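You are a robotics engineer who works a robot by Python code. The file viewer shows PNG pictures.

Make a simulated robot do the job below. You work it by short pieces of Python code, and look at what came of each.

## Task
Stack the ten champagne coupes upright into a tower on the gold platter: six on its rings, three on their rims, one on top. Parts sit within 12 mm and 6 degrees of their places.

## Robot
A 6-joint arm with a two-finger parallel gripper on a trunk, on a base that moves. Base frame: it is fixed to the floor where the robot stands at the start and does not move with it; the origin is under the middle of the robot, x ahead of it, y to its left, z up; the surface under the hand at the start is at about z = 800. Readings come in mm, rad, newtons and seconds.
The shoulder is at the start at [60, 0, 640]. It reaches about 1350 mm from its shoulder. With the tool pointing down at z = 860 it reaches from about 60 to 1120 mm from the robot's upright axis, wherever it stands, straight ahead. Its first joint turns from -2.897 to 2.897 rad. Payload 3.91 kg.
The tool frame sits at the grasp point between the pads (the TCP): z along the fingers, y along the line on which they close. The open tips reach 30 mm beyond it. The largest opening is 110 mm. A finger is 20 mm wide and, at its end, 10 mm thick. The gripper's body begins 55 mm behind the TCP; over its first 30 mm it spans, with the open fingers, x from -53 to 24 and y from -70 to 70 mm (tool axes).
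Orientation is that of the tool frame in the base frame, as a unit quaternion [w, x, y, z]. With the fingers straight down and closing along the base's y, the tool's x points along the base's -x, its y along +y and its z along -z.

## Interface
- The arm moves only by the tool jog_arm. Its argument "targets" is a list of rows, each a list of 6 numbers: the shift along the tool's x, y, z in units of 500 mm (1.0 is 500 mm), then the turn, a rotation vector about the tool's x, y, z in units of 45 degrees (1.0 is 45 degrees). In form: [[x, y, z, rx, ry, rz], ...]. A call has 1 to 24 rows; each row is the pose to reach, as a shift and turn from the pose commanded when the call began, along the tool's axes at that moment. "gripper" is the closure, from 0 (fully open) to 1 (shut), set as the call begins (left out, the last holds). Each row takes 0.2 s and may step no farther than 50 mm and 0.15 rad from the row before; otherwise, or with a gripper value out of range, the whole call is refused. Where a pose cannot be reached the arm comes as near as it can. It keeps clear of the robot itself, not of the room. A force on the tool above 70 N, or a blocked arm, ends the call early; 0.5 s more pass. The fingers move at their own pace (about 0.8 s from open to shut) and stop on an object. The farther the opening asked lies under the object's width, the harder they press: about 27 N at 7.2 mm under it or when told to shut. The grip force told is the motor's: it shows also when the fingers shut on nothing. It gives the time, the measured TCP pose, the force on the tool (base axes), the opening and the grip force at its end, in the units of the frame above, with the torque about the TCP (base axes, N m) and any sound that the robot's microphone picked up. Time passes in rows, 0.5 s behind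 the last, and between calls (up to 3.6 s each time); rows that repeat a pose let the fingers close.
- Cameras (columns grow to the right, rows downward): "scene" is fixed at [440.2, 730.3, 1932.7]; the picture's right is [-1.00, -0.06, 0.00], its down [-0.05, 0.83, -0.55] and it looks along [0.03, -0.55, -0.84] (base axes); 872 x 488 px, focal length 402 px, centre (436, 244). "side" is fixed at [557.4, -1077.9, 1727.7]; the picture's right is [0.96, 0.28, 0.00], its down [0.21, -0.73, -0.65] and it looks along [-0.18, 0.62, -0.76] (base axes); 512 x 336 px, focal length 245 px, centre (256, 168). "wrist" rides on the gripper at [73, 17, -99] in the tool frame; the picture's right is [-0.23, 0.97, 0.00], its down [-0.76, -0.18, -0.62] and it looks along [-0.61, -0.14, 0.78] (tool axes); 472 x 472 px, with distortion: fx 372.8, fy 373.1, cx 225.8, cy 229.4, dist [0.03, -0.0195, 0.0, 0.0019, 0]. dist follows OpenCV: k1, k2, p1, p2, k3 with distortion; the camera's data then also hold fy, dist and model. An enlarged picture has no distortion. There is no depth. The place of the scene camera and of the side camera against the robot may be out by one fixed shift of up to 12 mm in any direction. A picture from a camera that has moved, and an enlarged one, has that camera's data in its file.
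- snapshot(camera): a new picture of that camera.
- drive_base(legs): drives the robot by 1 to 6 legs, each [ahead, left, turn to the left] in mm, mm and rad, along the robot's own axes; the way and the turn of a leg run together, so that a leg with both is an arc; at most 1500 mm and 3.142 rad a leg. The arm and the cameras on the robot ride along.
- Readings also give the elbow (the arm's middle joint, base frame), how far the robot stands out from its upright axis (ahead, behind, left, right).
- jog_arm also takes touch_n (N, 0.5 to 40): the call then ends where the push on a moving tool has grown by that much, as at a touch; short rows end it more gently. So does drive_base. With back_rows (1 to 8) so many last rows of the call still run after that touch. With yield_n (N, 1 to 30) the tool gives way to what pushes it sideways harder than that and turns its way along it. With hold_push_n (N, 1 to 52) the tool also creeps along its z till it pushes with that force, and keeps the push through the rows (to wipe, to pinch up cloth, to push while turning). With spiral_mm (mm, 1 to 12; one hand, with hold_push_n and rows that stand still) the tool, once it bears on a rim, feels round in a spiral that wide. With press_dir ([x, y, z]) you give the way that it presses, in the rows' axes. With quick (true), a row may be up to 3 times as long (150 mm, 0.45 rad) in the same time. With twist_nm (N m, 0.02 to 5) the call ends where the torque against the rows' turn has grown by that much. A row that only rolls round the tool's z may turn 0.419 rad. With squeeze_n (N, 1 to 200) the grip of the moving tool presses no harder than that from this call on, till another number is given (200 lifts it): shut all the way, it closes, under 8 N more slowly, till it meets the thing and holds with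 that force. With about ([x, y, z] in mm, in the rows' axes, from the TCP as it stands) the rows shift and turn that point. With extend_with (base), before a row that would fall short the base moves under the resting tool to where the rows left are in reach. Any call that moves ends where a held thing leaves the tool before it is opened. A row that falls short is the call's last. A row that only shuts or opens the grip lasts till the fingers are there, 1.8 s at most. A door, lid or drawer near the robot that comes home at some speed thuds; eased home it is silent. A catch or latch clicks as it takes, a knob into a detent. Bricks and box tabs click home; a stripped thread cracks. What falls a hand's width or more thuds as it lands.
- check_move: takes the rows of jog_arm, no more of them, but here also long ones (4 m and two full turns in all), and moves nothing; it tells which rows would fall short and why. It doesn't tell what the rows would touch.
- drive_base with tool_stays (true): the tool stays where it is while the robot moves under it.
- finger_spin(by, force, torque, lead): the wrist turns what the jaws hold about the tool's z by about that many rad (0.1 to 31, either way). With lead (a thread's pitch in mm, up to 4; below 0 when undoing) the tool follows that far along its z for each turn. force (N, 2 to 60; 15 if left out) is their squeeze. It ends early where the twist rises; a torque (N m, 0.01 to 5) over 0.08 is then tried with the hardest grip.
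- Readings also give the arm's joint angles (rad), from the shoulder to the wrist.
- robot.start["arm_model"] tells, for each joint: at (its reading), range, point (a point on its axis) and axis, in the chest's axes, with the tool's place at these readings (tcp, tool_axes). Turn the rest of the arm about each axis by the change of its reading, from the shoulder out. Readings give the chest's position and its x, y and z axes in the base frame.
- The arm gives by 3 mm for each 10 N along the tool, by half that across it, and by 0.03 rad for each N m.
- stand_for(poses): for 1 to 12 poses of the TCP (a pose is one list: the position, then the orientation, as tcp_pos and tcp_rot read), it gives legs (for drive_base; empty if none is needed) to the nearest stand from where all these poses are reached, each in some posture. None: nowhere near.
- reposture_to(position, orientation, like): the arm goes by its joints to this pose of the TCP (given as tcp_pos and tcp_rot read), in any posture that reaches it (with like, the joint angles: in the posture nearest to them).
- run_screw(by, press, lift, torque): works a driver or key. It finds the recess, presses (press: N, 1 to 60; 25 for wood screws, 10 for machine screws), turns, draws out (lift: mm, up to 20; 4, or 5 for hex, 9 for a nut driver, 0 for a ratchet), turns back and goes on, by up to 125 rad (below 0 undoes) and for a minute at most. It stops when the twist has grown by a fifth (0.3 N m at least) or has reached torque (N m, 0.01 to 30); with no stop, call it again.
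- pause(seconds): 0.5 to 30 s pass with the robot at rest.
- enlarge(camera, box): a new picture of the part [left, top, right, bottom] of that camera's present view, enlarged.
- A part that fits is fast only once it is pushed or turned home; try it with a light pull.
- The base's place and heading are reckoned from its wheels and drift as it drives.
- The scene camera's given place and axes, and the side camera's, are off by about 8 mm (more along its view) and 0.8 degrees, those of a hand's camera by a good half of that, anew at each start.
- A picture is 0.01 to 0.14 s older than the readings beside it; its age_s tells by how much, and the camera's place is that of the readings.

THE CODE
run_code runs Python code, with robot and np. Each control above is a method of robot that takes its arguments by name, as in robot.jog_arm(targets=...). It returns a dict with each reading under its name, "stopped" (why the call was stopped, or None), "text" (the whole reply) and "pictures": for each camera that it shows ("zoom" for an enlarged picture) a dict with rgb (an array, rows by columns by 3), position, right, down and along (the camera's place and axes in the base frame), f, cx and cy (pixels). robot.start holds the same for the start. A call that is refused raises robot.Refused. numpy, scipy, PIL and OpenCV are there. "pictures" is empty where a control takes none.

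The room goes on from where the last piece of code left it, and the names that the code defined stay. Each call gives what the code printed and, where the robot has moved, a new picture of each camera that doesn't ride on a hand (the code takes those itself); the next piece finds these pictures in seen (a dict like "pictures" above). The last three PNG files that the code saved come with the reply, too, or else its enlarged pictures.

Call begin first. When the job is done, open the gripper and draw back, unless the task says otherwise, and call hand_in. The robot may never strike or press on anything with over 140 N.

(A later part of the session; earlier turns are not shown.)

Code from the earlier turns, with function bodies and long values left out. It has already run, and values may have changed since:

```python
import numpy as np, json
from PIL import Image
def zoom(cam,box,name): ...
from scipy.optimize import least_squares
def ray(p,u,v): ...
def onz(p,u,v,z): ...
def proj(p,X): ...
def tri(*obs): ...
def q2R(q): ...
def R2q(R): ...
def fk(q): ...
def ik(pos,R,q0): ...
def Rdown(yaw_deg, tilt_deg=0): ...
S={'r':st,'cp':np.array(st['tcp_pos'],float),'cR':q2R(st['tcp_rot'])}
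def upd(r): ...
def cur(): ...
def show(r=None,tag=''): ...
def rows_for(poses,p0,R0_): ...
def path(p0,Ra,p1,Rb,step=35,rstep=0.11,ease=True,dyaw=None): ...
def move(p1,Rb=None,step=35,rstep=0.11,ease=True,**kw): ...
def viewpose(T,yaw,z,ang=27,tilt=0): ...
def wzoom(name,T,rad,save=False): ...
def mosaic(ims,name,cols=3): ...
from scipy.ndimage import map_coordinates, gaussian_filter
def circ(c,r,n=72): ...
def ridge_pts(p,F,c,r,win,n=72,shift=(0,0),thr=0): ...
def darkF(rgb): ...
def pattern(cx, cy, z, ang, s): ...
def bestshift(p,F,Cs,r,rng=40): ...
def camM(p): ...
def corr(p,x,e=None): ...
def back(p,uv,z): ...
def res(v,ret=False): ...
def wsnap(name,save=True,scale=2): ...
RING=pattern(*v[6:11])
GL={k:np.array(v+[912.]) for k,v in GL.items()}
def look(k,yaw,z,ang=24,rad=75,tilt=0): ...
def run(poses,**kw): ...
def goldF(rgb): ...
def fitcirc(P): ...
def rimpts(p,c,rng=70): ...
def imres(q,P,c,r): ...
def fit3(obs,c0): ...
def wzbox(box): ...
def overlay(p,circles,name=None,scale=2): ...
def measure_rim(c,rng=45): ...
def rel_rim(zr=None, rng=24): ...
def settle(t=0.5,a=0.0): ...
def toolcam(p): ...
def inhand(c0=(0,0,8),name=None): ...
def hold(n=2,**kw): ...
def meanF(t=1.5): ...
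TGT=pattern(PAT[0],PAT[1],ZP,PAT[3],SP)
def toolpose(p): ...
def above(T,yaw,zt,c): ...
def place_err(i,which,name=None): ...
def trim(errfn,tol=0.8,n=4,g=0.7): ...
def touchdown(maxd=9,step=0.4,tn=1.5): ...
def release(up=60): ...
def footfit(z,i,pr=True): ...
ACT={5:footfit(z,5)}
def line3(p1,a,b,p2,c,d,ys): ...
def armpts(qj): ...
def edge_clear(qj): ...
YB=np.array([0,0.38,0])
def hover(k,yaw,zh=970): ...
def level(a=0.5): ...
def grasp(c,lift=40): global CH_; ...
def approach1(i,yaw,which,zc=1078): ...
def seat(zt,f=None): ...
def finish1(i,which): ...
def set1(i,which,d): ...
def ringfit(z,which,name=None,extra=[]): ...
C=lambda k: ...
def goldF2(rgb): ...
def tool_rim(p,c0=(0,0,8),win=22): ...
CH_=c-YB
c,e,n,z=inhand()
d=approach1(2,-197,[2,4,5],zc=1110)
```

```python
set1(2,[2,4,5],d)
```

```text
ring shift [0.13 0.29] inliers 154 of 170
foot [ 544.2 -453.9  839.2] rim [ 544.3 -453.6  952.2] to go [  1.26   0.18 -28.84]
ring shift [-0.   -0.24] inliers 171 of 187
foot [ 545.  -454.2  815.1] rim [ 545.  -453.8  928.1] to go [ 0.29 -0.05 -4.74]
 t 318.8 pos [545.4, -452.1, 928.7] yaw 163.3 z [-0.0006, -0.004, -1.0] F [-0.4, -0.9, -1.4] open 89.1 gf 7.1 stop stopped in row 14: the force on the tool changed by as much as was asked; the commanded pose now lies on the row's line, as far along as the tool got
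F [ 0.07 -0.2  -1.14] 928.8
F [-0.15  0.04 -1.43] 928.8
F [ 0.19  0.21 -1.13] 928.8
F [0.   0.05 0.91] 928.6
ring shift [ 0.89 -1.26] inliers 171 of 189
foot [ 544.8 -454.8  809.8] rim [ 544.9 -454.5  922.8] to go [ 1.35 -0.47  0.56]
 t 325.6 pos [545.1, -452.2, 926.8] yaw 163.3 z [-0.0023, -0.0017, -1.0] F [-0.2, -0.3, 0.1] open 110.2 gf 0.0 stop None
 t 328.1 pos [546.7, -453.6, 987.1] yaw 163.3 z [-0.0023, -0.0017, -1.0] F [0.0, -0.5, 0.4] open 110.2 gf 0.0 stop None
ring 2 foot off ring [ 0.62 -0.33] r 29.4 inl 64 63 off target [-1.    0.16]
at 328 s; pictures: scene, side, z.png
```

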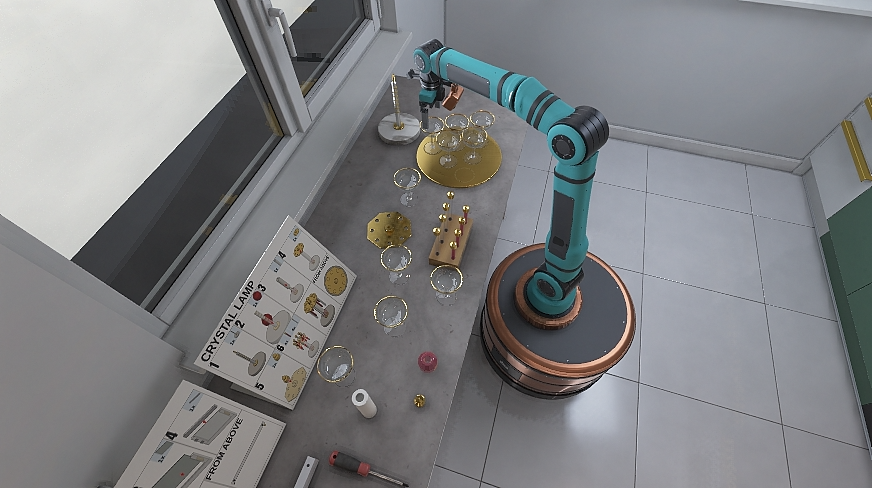

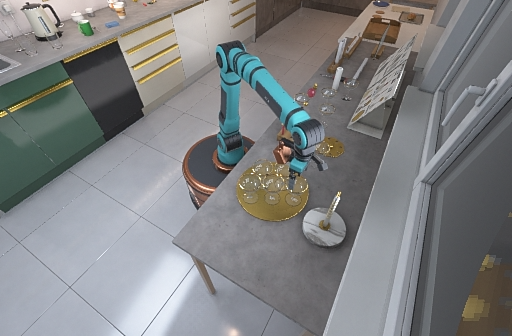

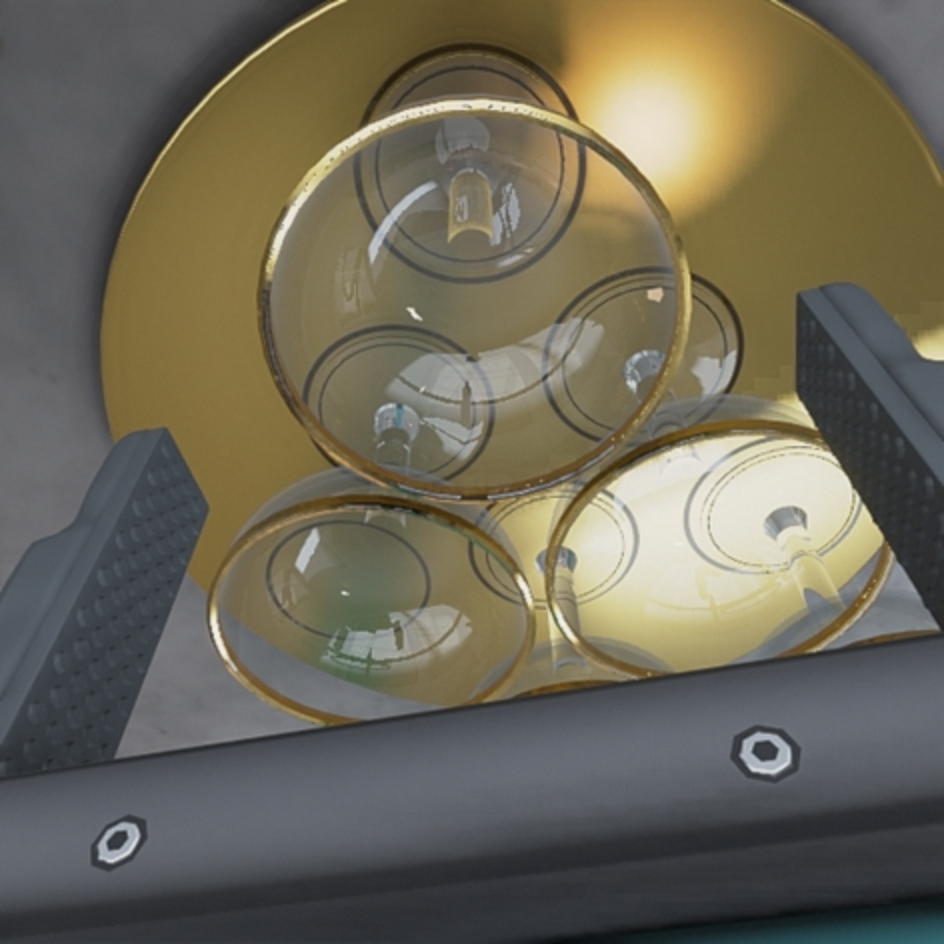

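```python
move([S['cp'][0],S['cp'][1],1120]); move([550,-300,1130],Rdown(-130),step=45,rstep=0.14); move([590,50,1130],Rdown(-20),step=45,rstep=0.14); move([650,330,1110],Rdown(65),step=45,rstep=0.14)
move([GL[9][0],GL[9][1],1050])
c=hover(9,65); wsnap('w')
grasp(c,60)
```

```text
hover: rim in tool [-0.6  -2.79 54.76] res 0.28 n 117
 t 345.7 pos [725.8, 442.1, 969.2] yaw 65.0 z [0.0011, -0.0017, -1.0] F [0.0, 0.6, 0.0] open 110.2 gf 0.1 stop None
rim in tool [0.08 0.85 5.25] res 0.43 n 120
 t 352.9 pos [728.4, 440.3, 919.1] yaw 64.9 z [-0.0018, -0.0083, -1.0] F [-0.3, 1.2, 1.4] open 89.5 gf 7.9 stop None
 t 356.7 pos [727.8, 439.9, 977.9] yaw 64.9 z [-0.0018, -0.0083, -1.0] F [-0.9, -0.2, -0.6] open 89.5 gf 7.6 stop None
F [ 0.16 -0.19 -1.47]
rim in tool [0.29 0.47 5.69] res 0.46 n 117
at 357 s; pictures: scene, side, w.png, z1.png
```

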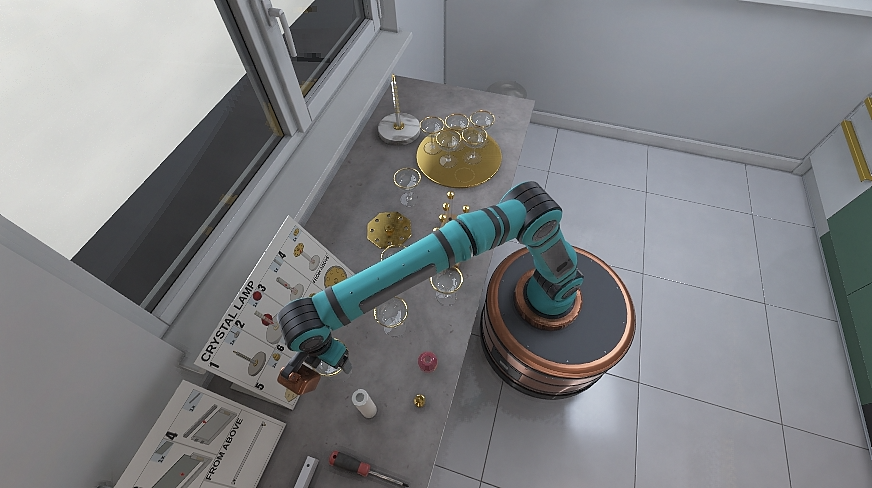

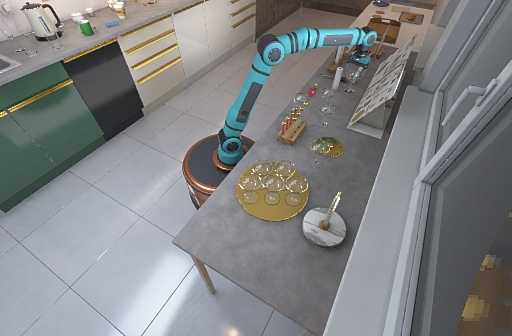

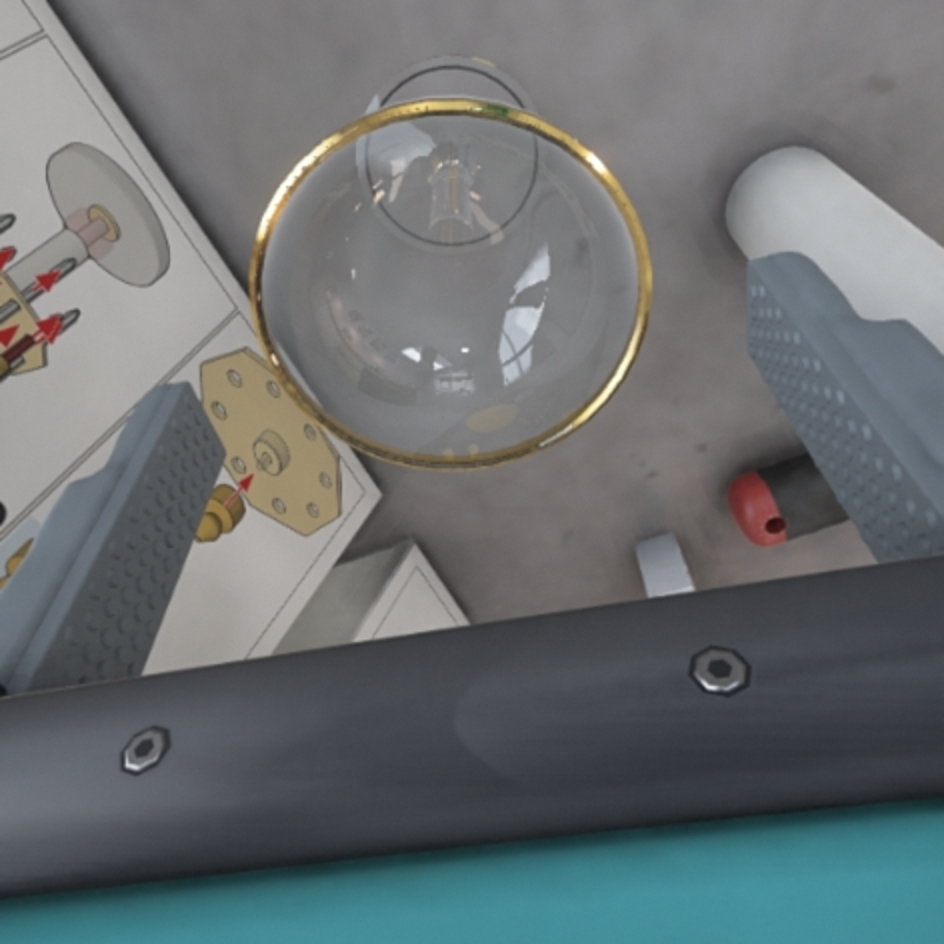

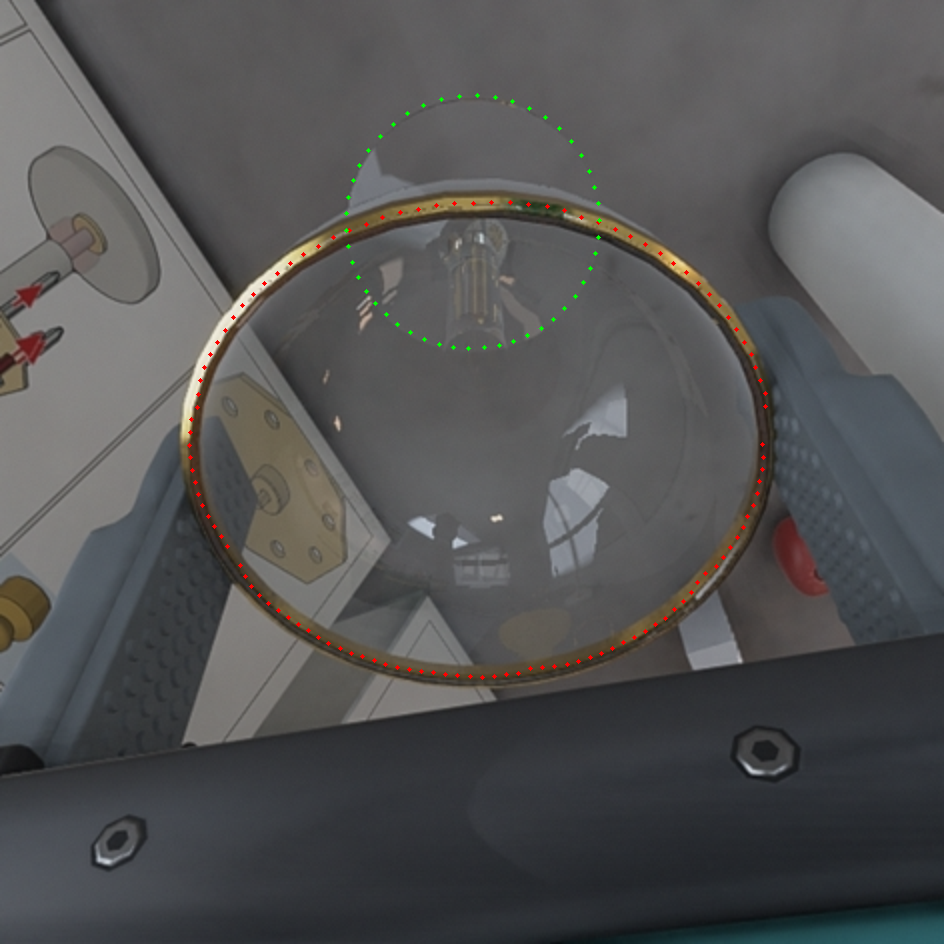

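```python
move([S['cp'][0],S['cp'][1],1110],step=25)
move([620,200,1130],Rdown(20),step=35); move([570,-170,1130],Rdown(-77),step=35); show()
d=approach1(0,-77,[0,3,5],zc=1110)
```

```text
t 368.1 pos [567.3, -171.4, 1129.6] yaw -76.8 z [-0.0044, 0.0009, -1.0] F [0.3, -0.3, 0.0] open 89.5 gf 7.4 stop None
 t 373.9 pos [415.3, -316.0, 985.2] yaw -76.7 z [-0.0056, -0.0007, -1.0] F [-1.3, -0.9, -0.8] open 89.5 gf 7.6 stop None
ring shift [-0.37  1.08] inliers 115 of 144
foot [ 414.5 -316.   866.2] rim [ 415.1 -315.9  979.2] to go [  1.37   1.31 -55.78]
at 374 s; pictures: scene, side, z.png
```

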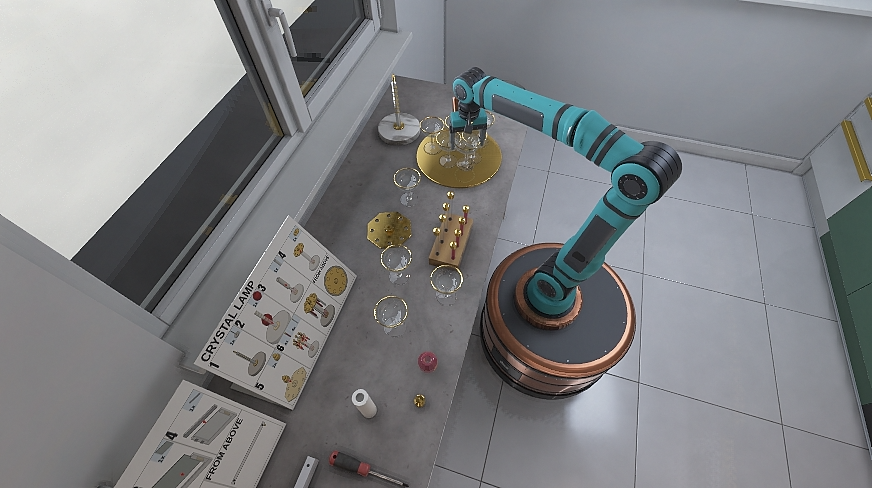

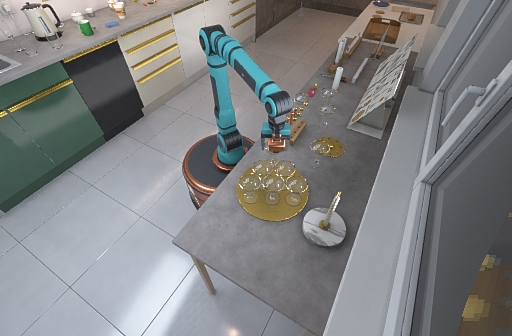

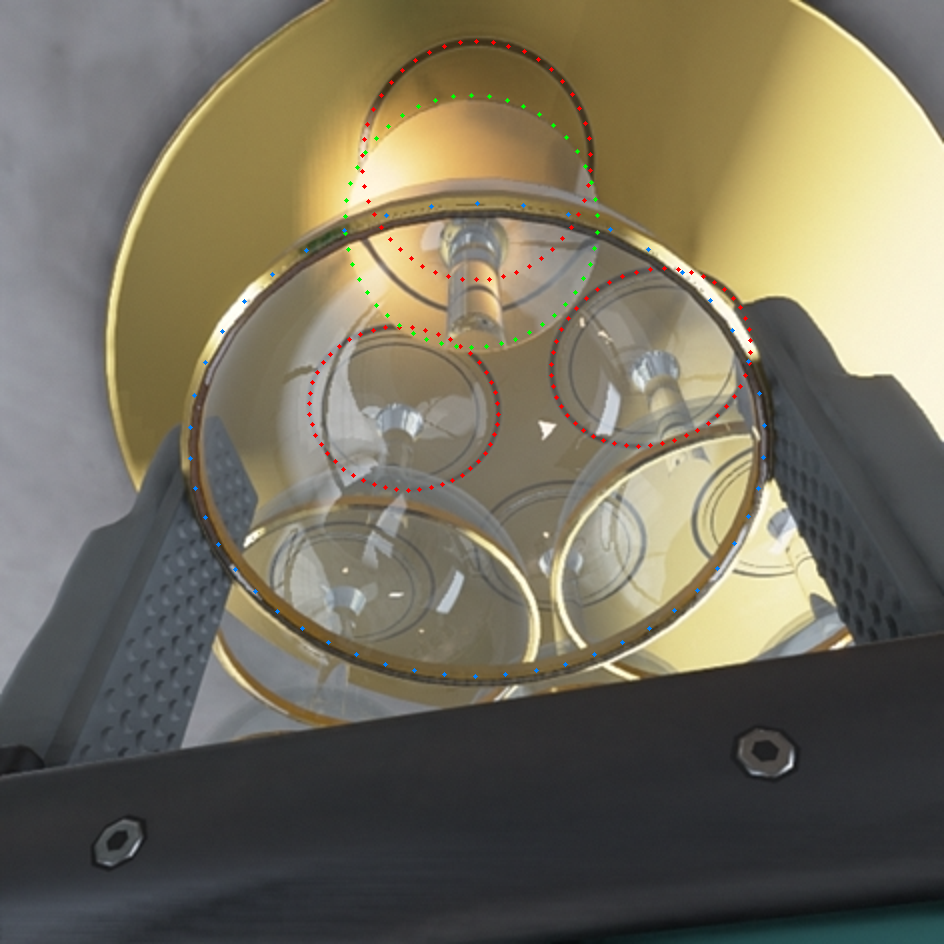

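```python
u=(RING[0]-RING.mean(0)); TGT[0]=RING[0]+2.4*u/np.linalg.norm(u)
set1(0,[0,3,5],d)
for i in range(6): print(i,(ACT[i]-RING[i])[:2].round(1))
for a,b in [(0,3),(0,5),(1,3),(1,4),(2,4),(2,5),(3,4),(4,5),(3,5)]: print(a,b,np.linalg.norm(ACT[a]-ACT[b]).round(1),end='; ')
```

```text
ring shift [ 0.35 -0.01] inliers 136 of 155
foot [ 415.8 -316.2  839.4] rim [ 416.4 -315.8  952.4] to go [  0.63   1.05 -28.97]
ring shift [-1.24  0.04] inliers 144 of 171
foot [ 414.3 -316.2  816.7] rim [ 414.8 -316.   929.7] to go [ 0.57  1.09 -6.32]
ring shift [-1.28 -0.24] inliers 154 of 182
foot [ 415.2 -316.5  815.4] rim [ 415.7 -316.5  928.4] to go [-0.32  1.17 -5.04]
ring shift [-0.33  0.17] inliers 171 of 188
foot [ 415.8 -315.1  815.4] rim [ 416.2 -314.9  928.4] to go [ 0.    0.14 -4.96]
 t 384.5 pos [416.7, -315.1, 929.4] yaw -76.7 z [-0.0044, 0.0009, -1.0] F [-0.1, 0.1, -1.1] open 89.5 gf 8.1 stop stopped in row 16: the force on the tool changed by as much as was asked; the commanded pose now lies on the row's line, as far along as the tool got
F [-0.01 -0.12 -1.14] 928.9
F [ 0.34  0.24 -0.99] 928.9
F [ 0.3  -0.41  0.39] 928.9
ring shift [0.14 0.42] inliers 167 of 182
foot [ 416.1 -314.1  810.4] rim [ 416.5 -313.9  923.4] to go [ 0.11 -0.61  0.03]
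 t 390.2 pos [415.7, -313.0, 928.3] yaw -76.7 z [-0.0044, 0.0009, -1.0] F [-0.2, 0.3, -0.2] open 109.6 gf 0.1 stop None
 t 392.7 pos [416.2, -313.4, 989.3] yaw -76.7 z [-0.0044, 0.0009, -1.0] F [-0.5, 0.3, -0.1] open 109.6 gf 0.0 stop None
ring 0 foot off ring [-0.16  2.81] r 29.4 inl 56 53 off target [0.38 0.47]
0 [-0.2  2.8]
1 [-2.4 -1.8]
2 [ 0.6 -0.3]
3 [-1.2 -0.1]
4 [ 0.  -0.9]
5 [0.1 0.3]
0 3 96.2; 0 5 95.1; 1 3 95.0; 1 4 95.6; 2 4 93.8; 2 5 93.8; 3 4 94.5; 4 5 94.2; 3 5 94.4;
at 393 s; pictures: scene, side, z.png
```

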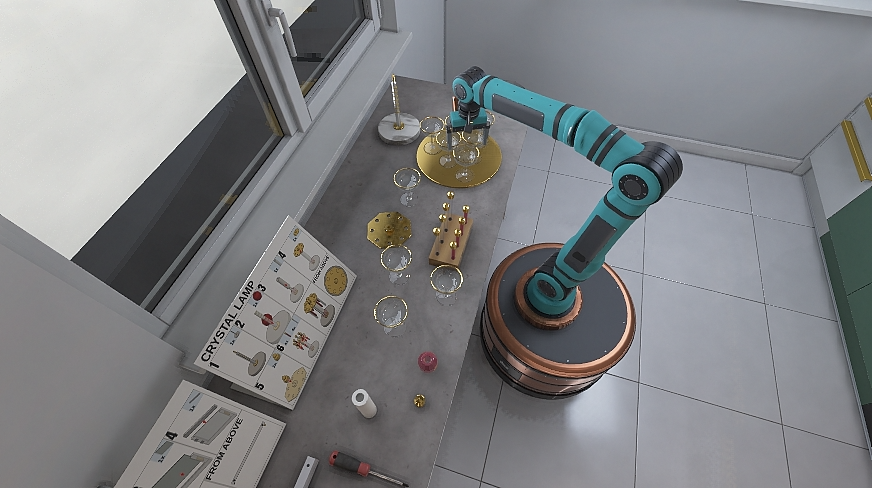

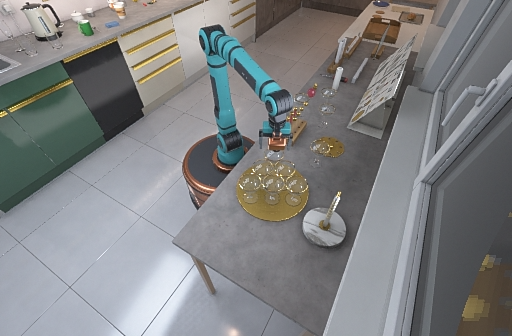

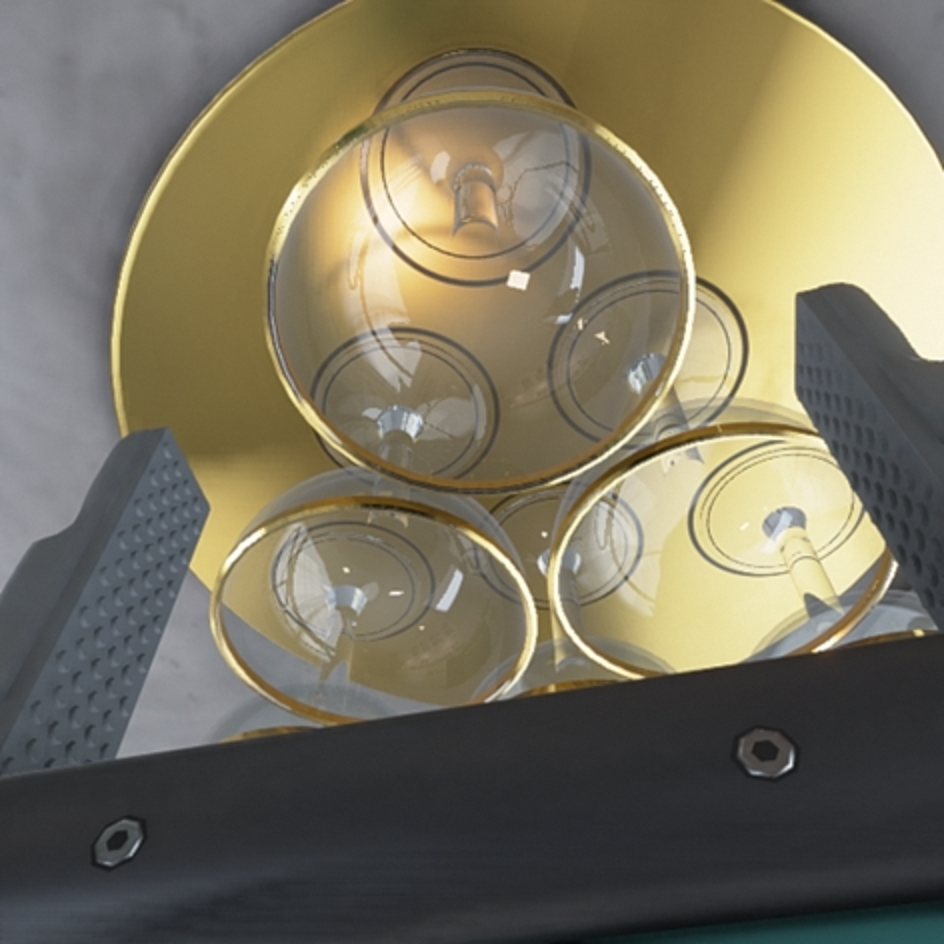

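```python
H=115.
T2={k:np.mean([ACT[i] for i in t],0)+[0,0,H] for k,t in {'a':(1,3,4),'b':(2,4,5),'c':(0,3,5)}.items()}
print(T2,[np.linalg.norm(T2[a]-T2[b]).round(1) for a,b in('ab','bc','ac')])
TG={}
def place_err2(T,which,name=None,extra=[]):
    z=wzbox([20,0,440,420]); tp,tR=toolpose(z); g=tp+tR.apply(CH_); foot=tp+tR.apply(CH_+[0,0,113])
    sh,inl=ringfit(z,which)
    if name: overlay(z,[(RING[i]+sh,35.84,(255,0,0)) for i in which]+[(foot,33,(0,255,0)),(g,44.2,(0,128,255))]+[(c+sh,44.2,(255,0,255)) for c in extra],name)
    d=(T+sh-foot); print('foot',foot.round(1),'to go',d.round(2)); return d,inl,z
move([S['cp'][0],S['cp'][1],1120]); move([470,100,1130],Rdown(40),step=45,rstep=0.14); move([GL[7][0],GL[7][1],1060],Rdown(70))
c=hover(7,70); wsnap('w')
grasp(c,60)
```

```text
{'a': array([ 400.4479, -459.7274,  925.3945]), 'b': array([ 492.5498, -438.1148,  925.3945]), 'c': array([ 428.3766, -368.7919,  925.3945])} [np.float64(94.6), np.float64(94.5), np.float64(95.1)]
hover: rim in tool [-2.11 -1.35 55.4 ] res 0.21 n 120
 t 404.1 pos [459.0, 180.8, 968.8] yaw 70.0 z [-0.0021, -0.0039, -1.0] F [-0.4, -0.5, 0.9] open 109.6 gf 0.1 stop None
rim in tool [0.47 0.53 5.02] res 0.44 n 120
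 t 411.0 pos [459.6, 182.9, 917.5] yaw 70.0 z [-0.0015, -0.0084, -1.0] F [0.2, -1.2, -0.5] open 89.2 gf 7.3 stop None
 t 414.5 pos [459.4, 183.8, 978.4] yaw 70.0 z [-0.0026, -0.0067, -1.0] F [-0.4, 0.3, -1.0] open 89.2 gf 7.5 stop None
F [ 0.19  0.02 -1.41]
rim in tool [0.36 0.53 4.59] res 0.68 n 120
at 415 s; pictures: scene, side, w.png, z1.png
```

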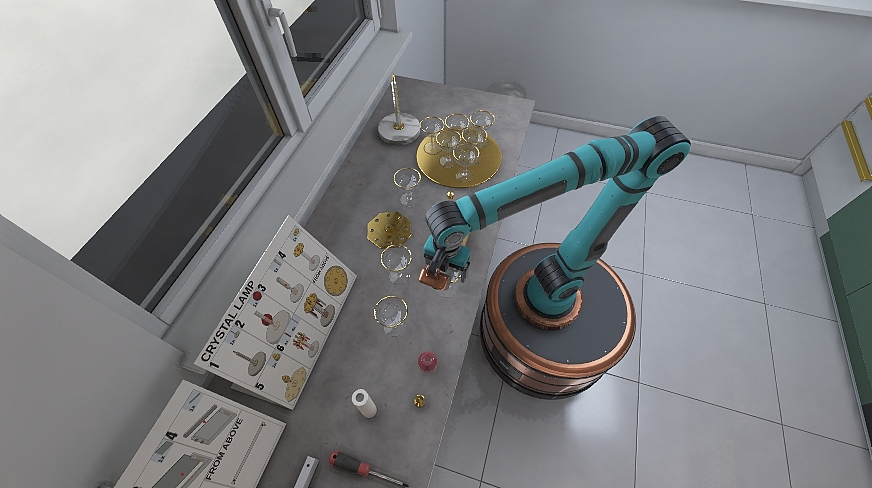

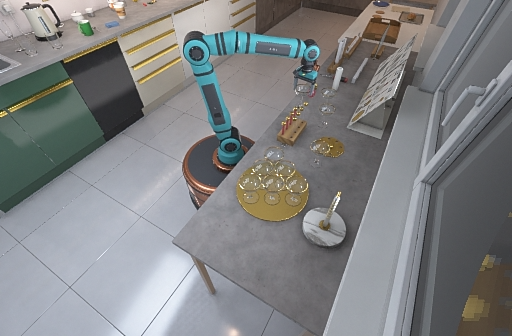

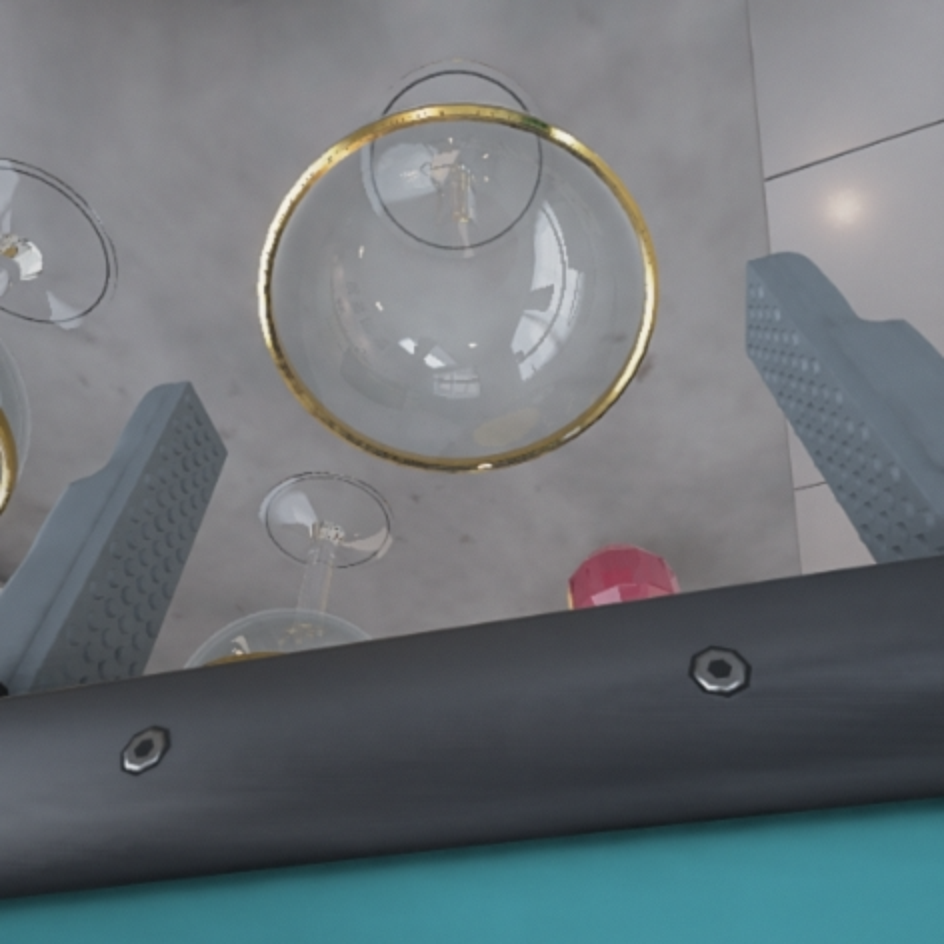

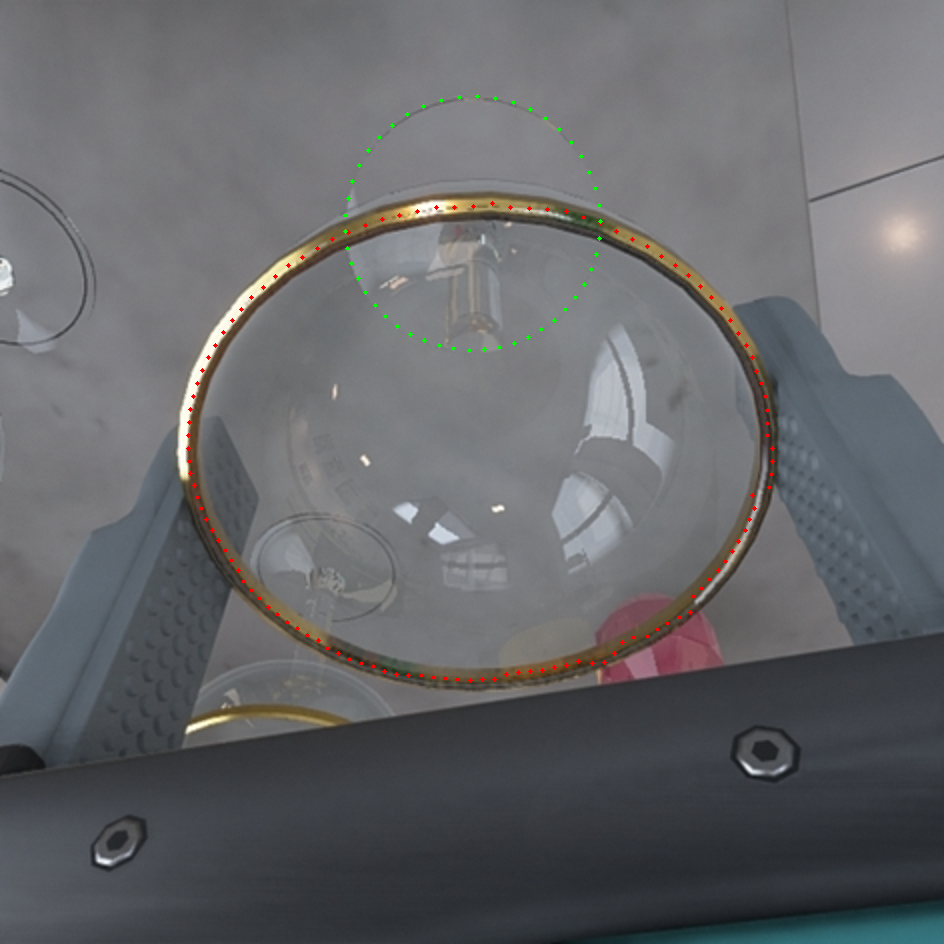

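```python
move([S['cp'][0],S['cp'][1],1160],step=28)
move([450,-200,1160],Rdown(43),step=35)
move(*above(T2['a'],43,1130,CH_),step=30)
zt=T2['a'][2]+113+CH_[2]
move(*above(T2['a'],43,zt+25,CH_),step=20); settle(); show()
rims1=[ACT[i]+[0,0,113] for i in range(6)]
d,inl,z=place_err2(T2['a'],[1,3,4,5,0,2],'z',rims1)
Image.fromarray(z['rgb']).resize((944,944),Image.BICUBIC).save('zr.png')
```

```text
t 426.9 pos [400.1, -460.8, 1067.3] yaw 43.3 z [0.0011, 0.0026, -1.0] F [0.1, -0.3, -1.3] open 89.2 gf 7.3 stop None
ring shift [-0.53 -0.08] inliers 179 of 254
foot [ 399.7 -461.   950.1] to go [  0.17   1.15 -24.67]
at 427 s; pictures: scene, side, z.png, zr.png
```

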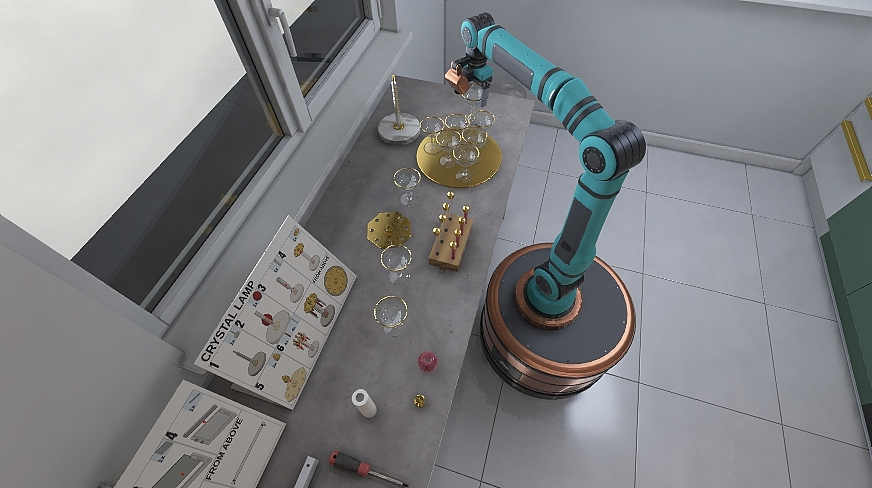

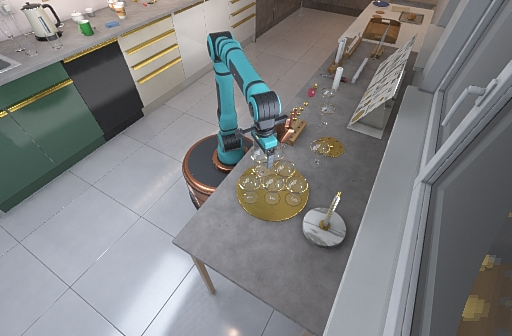

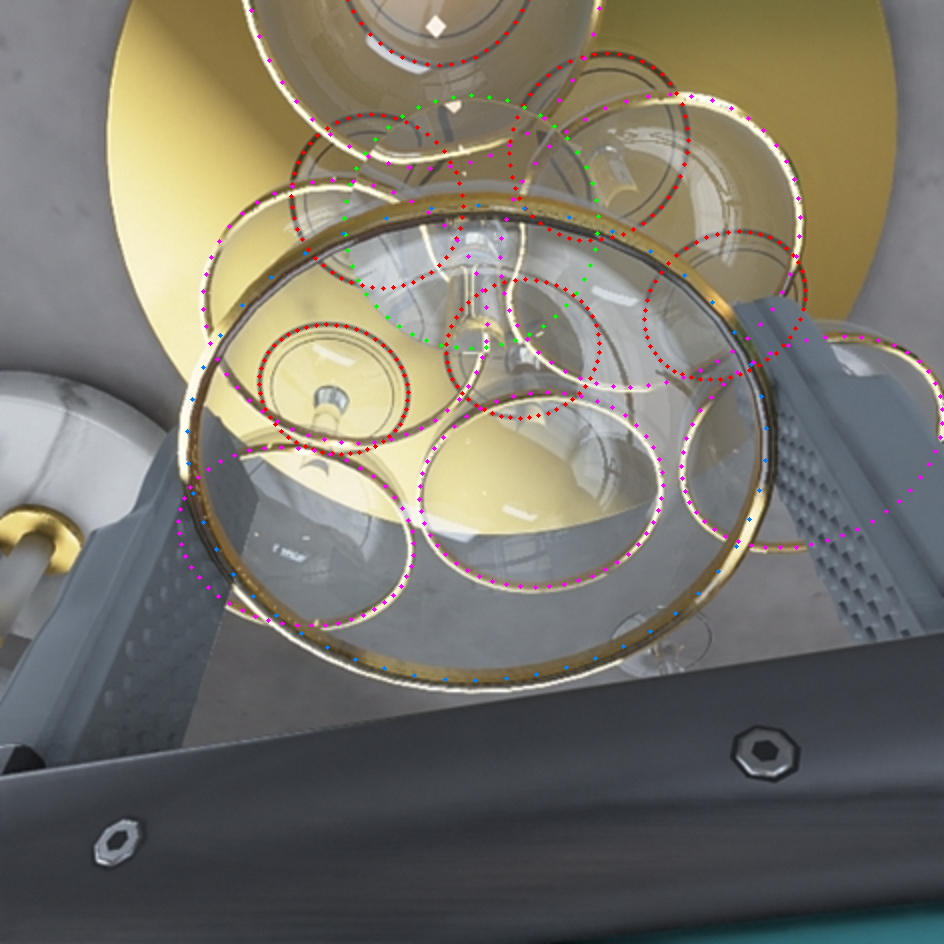

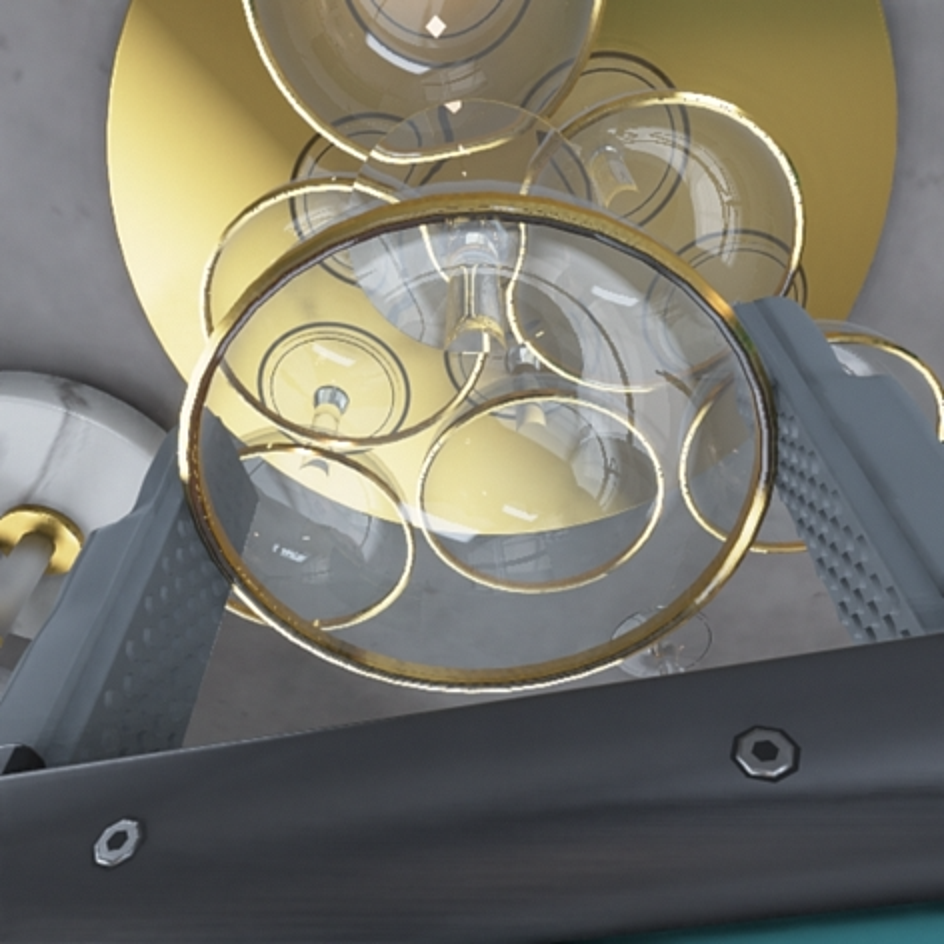

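```python
def set2(T,which,d,extra):
    zt=T[2]+113+CH_[2]
    move(np.r_[S['cp'][:2]+0.7*d[:2],zt+18],step=8); settle()
    d=trim(lambda:place_err2(T,which),tol=1.2,n=3)
    zoff=S['cp'][2]-cur()[0][2]
    r=move(np.r_[S['cp'][:2],zt+6+zoff],step=1.5,ease=False,touch_n=1.8)
    if r['stopped']: raise Exception('early touch')
    settle(); d=trim(lambda:place_err2(T,which),tol=0.9,n=4)
    for it in range(3):
        r=touchdown(maxd=6,step=0.25,tn=1.2)
        if r['stopped'] or cur()[0][2]<zt-3: break
    print('expected',zt)
    if abs(cur()[0][2]-zt)>3.5: raise Exception('no clean touchdown')
    for it in range(12):
        f=meanF(1.5); print('F',f,cur()[0][2])
        if f[2]>-0.35: break
        if cur()[0][2]<zt-3.5: raise Exception('not seated')
        run([(S['cp']-[0,0,0.2],S['cR'])])
    else: raise Exception('not seated')
    return place_err2(T,which,'z',extra)
ALL=[0,1,2,3,4,5]
d,inl,z=set2(T2['a'],ALL,d,rims1)
```

```text
ring shift [-0.18 -0.67] inliers 179 of 259
foot [ 399.6 -460.5  944.3] to go [  0.72   0.15 -18.93]
ring shift [-1.27 -0.32] inliers 188 of 253
foot [ 398.8 -459.8  930.2] to go [ 0.4  -0.23 -4.81]
 t 435.2 pos [401.1, -458.6, 1043.6] yaw 43.3 z [0.0011, 0.0026, -1.0] F [0.1, 0.1, 0.2] open 89.2 gf 6.7 stop stopped in row 19: the force on the tool changed by as much as was asked; the commanded pose now lies on the row's line, as far along as the tool got
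expected 1042.9826147596345
F [ 0.14  0.33 -0.49] 1043.6
F [-0.12  0.07 -0.82] 1043.6
F [0.07 0.23 0.87] 1043.5
ring shift [ 0.17 -1.1 ] inliers 189 of 243
foot [ 400.4 -461.5  927.8] to go [ 0.21  0.71 -2.38]
at 440 s; pictures: scene, side, z.png
```

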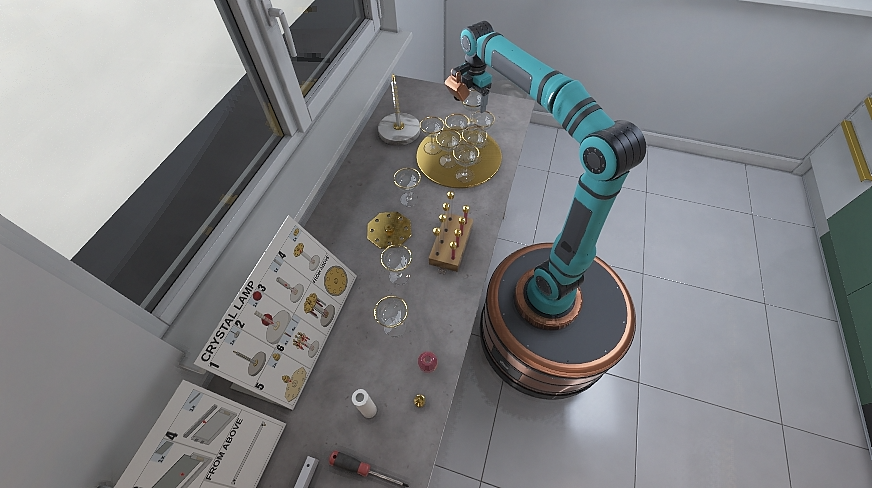

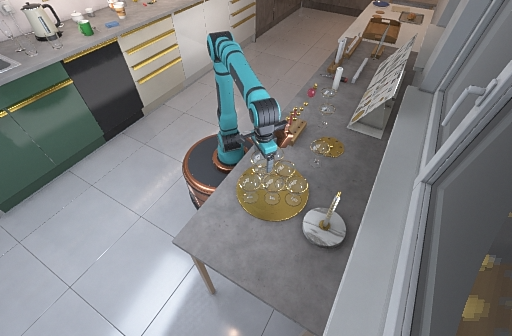

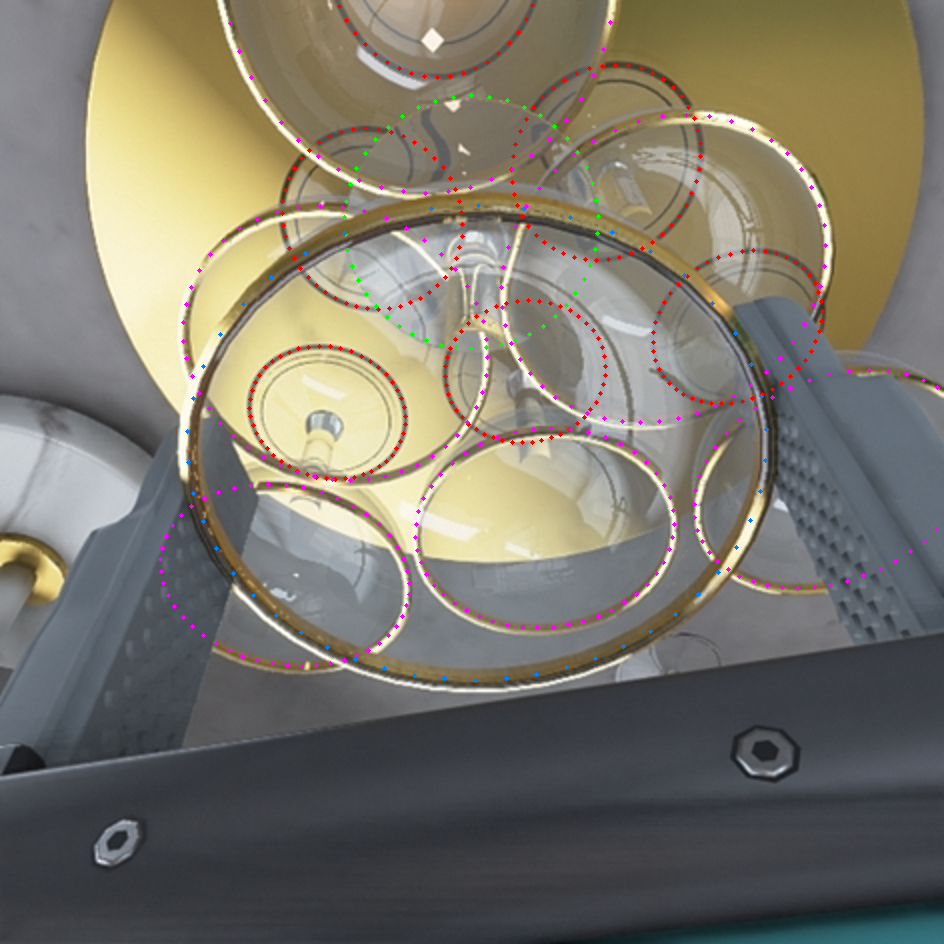

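```python
release()
z=wzbox([20,0,440,420]); sh,inl=ringfit(z,ALL)
overlay(z,[(c+sh,44.2,(255,0,255)) for c in rims1]+[(T2['a']+sh+[0,0,113],44.2,(0,128,255))],'z')
zoom('side',[220,135,320,225],'a');
```

```text
t 442.3 pos [401.0, -458.1, 1043.0] yaw 43.2 z [-0.0022, 0.0056, -1.0] F [-0.4, 0.8, 0.4] open 109.8 gf 0.1 stop None
 t 444.8 pos [400.2, -459.3, 1102.7] yaw 43.2 z [-0.0022, 0.0056, -1.0] F [-1.4, 0.4, 0.1] open 109.8 gf 0.1 stop None
ring shift [-0.58  0.44] inliers 189 of 271
a (336, 512, 3) 916.3 203.7 123.2
at 445 s; pictures: scene, side, z.png, a.png
```

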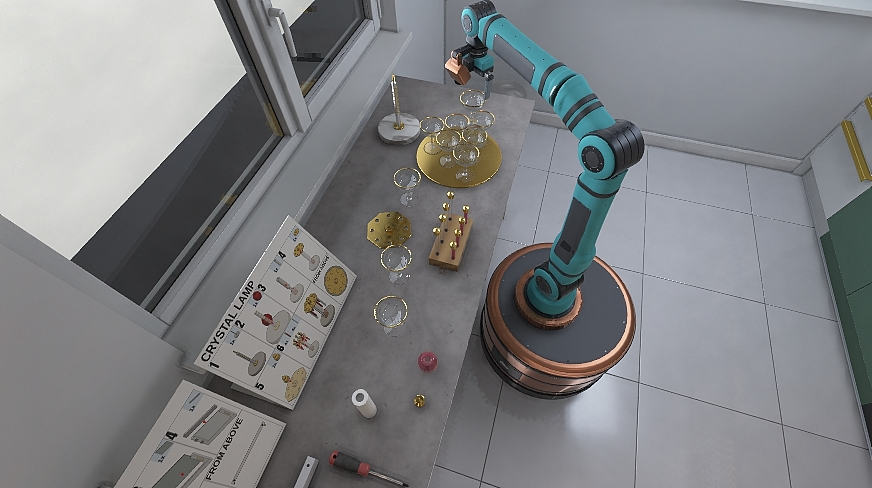

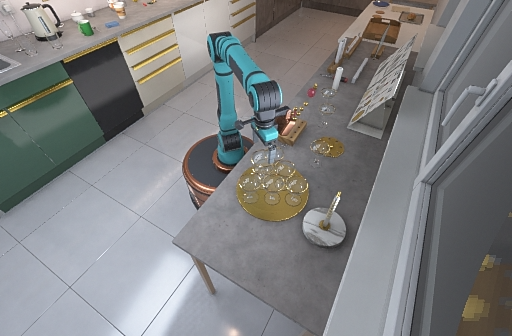

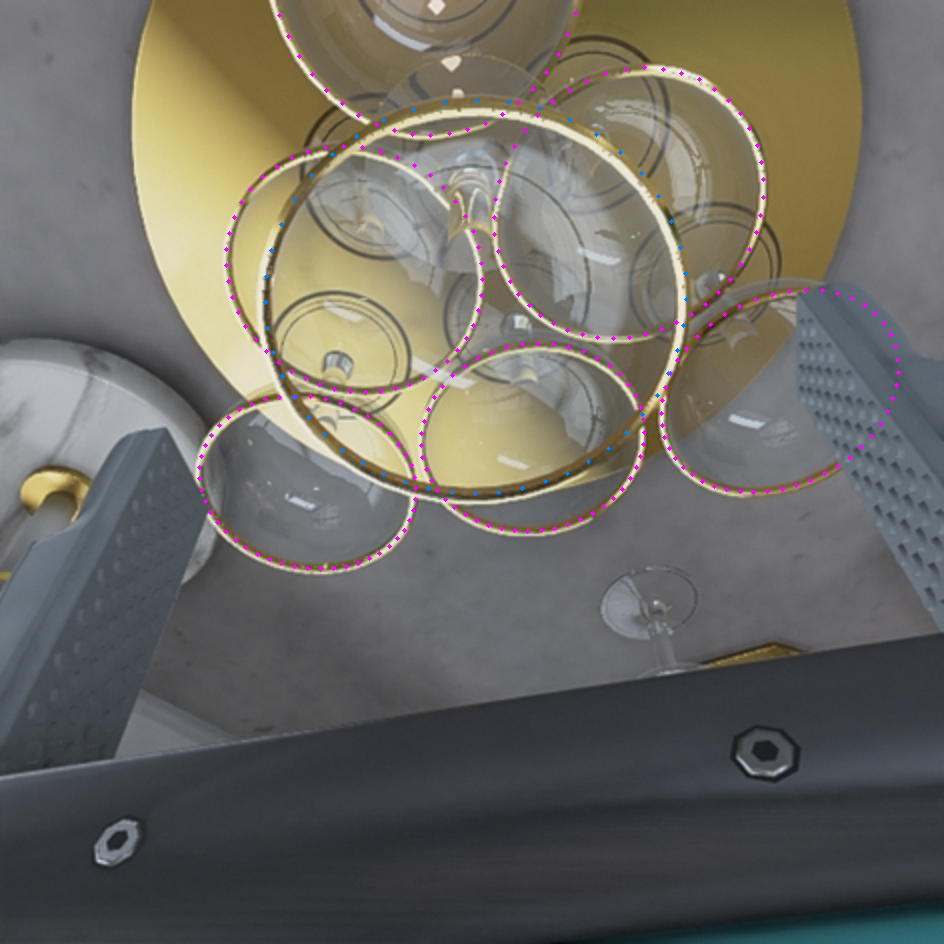

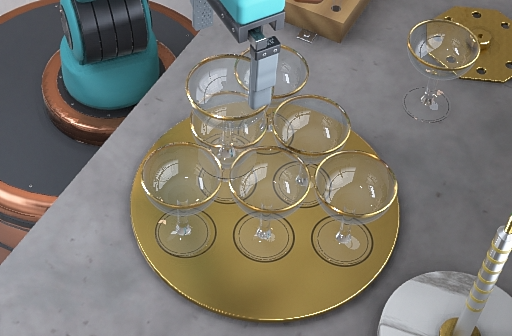

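```python
ctr=np.mean(list(T2.values()),0)
for k in 'bc': u=T2[k]-ctr; T2[k]=T2[k]+0.7*u/np.linalg.norm(u)
move([S['cp'][0],S['cp'][1],1160]); move([560,0,1150],Rdown(20),step=45); move([GL[8][0],GL[8][1],1060],Rdown(43),step=45)
c=hover(8,43)
grasp(c,60)
move([S['cp'][0],S['cp'][1],1130],step=28)
move([600,50,1170],Rdown(-40),step=35); move([560,-170,1190],Rdown(-125),step=35); move([500,-340,1190],Rdown(-197),step=35); show()
def approach2(T,yaw,extra):
    move(*above(T,yaw,1190,CH_),step=28)
    zt=T[2]+113+CH_[2]
    move(*above(T,yaw,min(zt+60,1190),CH_),step=18); settle(); show()
    d,inl,z=place_err2(T,ALL,'z',extra); return d
rims2=[T2['a']+[0,0,113]]
d=approach2(T2['b'],-197,rims1+rims2)
```

```text
hover: rim in tool [-2.29 -2.19 55.34] res 0.21 n 120
 t 455.9 pos [603.0, 290.9, 968.8] yaw 42.9 z [-0.0034, -0.0078, -1.0] F [0.1, -0.9, -0.5] open 109.8 gf 0.1 stop None
rim in tool [-0.4   1.02  6.19] res 0.41 n 120
 t 462.8 pos [605.2, 289.9, 919.1] yaw 42.9 z [-0.0011, -0.0026, -1.0] F [0.3, -0.8, -0.3] open 88.9 gf 7.0 stop None
 t 466.4 pos [606.1, 290.3, 978.6] yaw 42.9 z [-0.0011, -0.0026, -1.0] F [-0.5, 0.5, -0.8] open 88.9 gf 7.9 stop None
F [ 0.11 -0.09 -0.95]
rim in tool [-0.27  0.45  6.04] res 0.37 n 118
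 t 482.9 pos [500.1, -339.7, 1187.7] yaw 163.3 z [-0.0037, 0.0026, -1.0] F [0.6, -1.1, -1.2] open 88.9 gf 7.1 stop None
 t 487.2 pos [492.8, -439.5, 1101.2] yaw 163.3 z [-0.0037, 0.0026, -1.0] F [-0.2, 0.3, -2.0] open 88.9 gf 7.5 stop None
ring shift [-0.28  0.91] inliers 162 of 230
foot [ 492.9 -439.2  983.7] to go [  0.04   1.81 -58.3 ]
at 487 s; pictures: scene, side, z1.png, z.png
```

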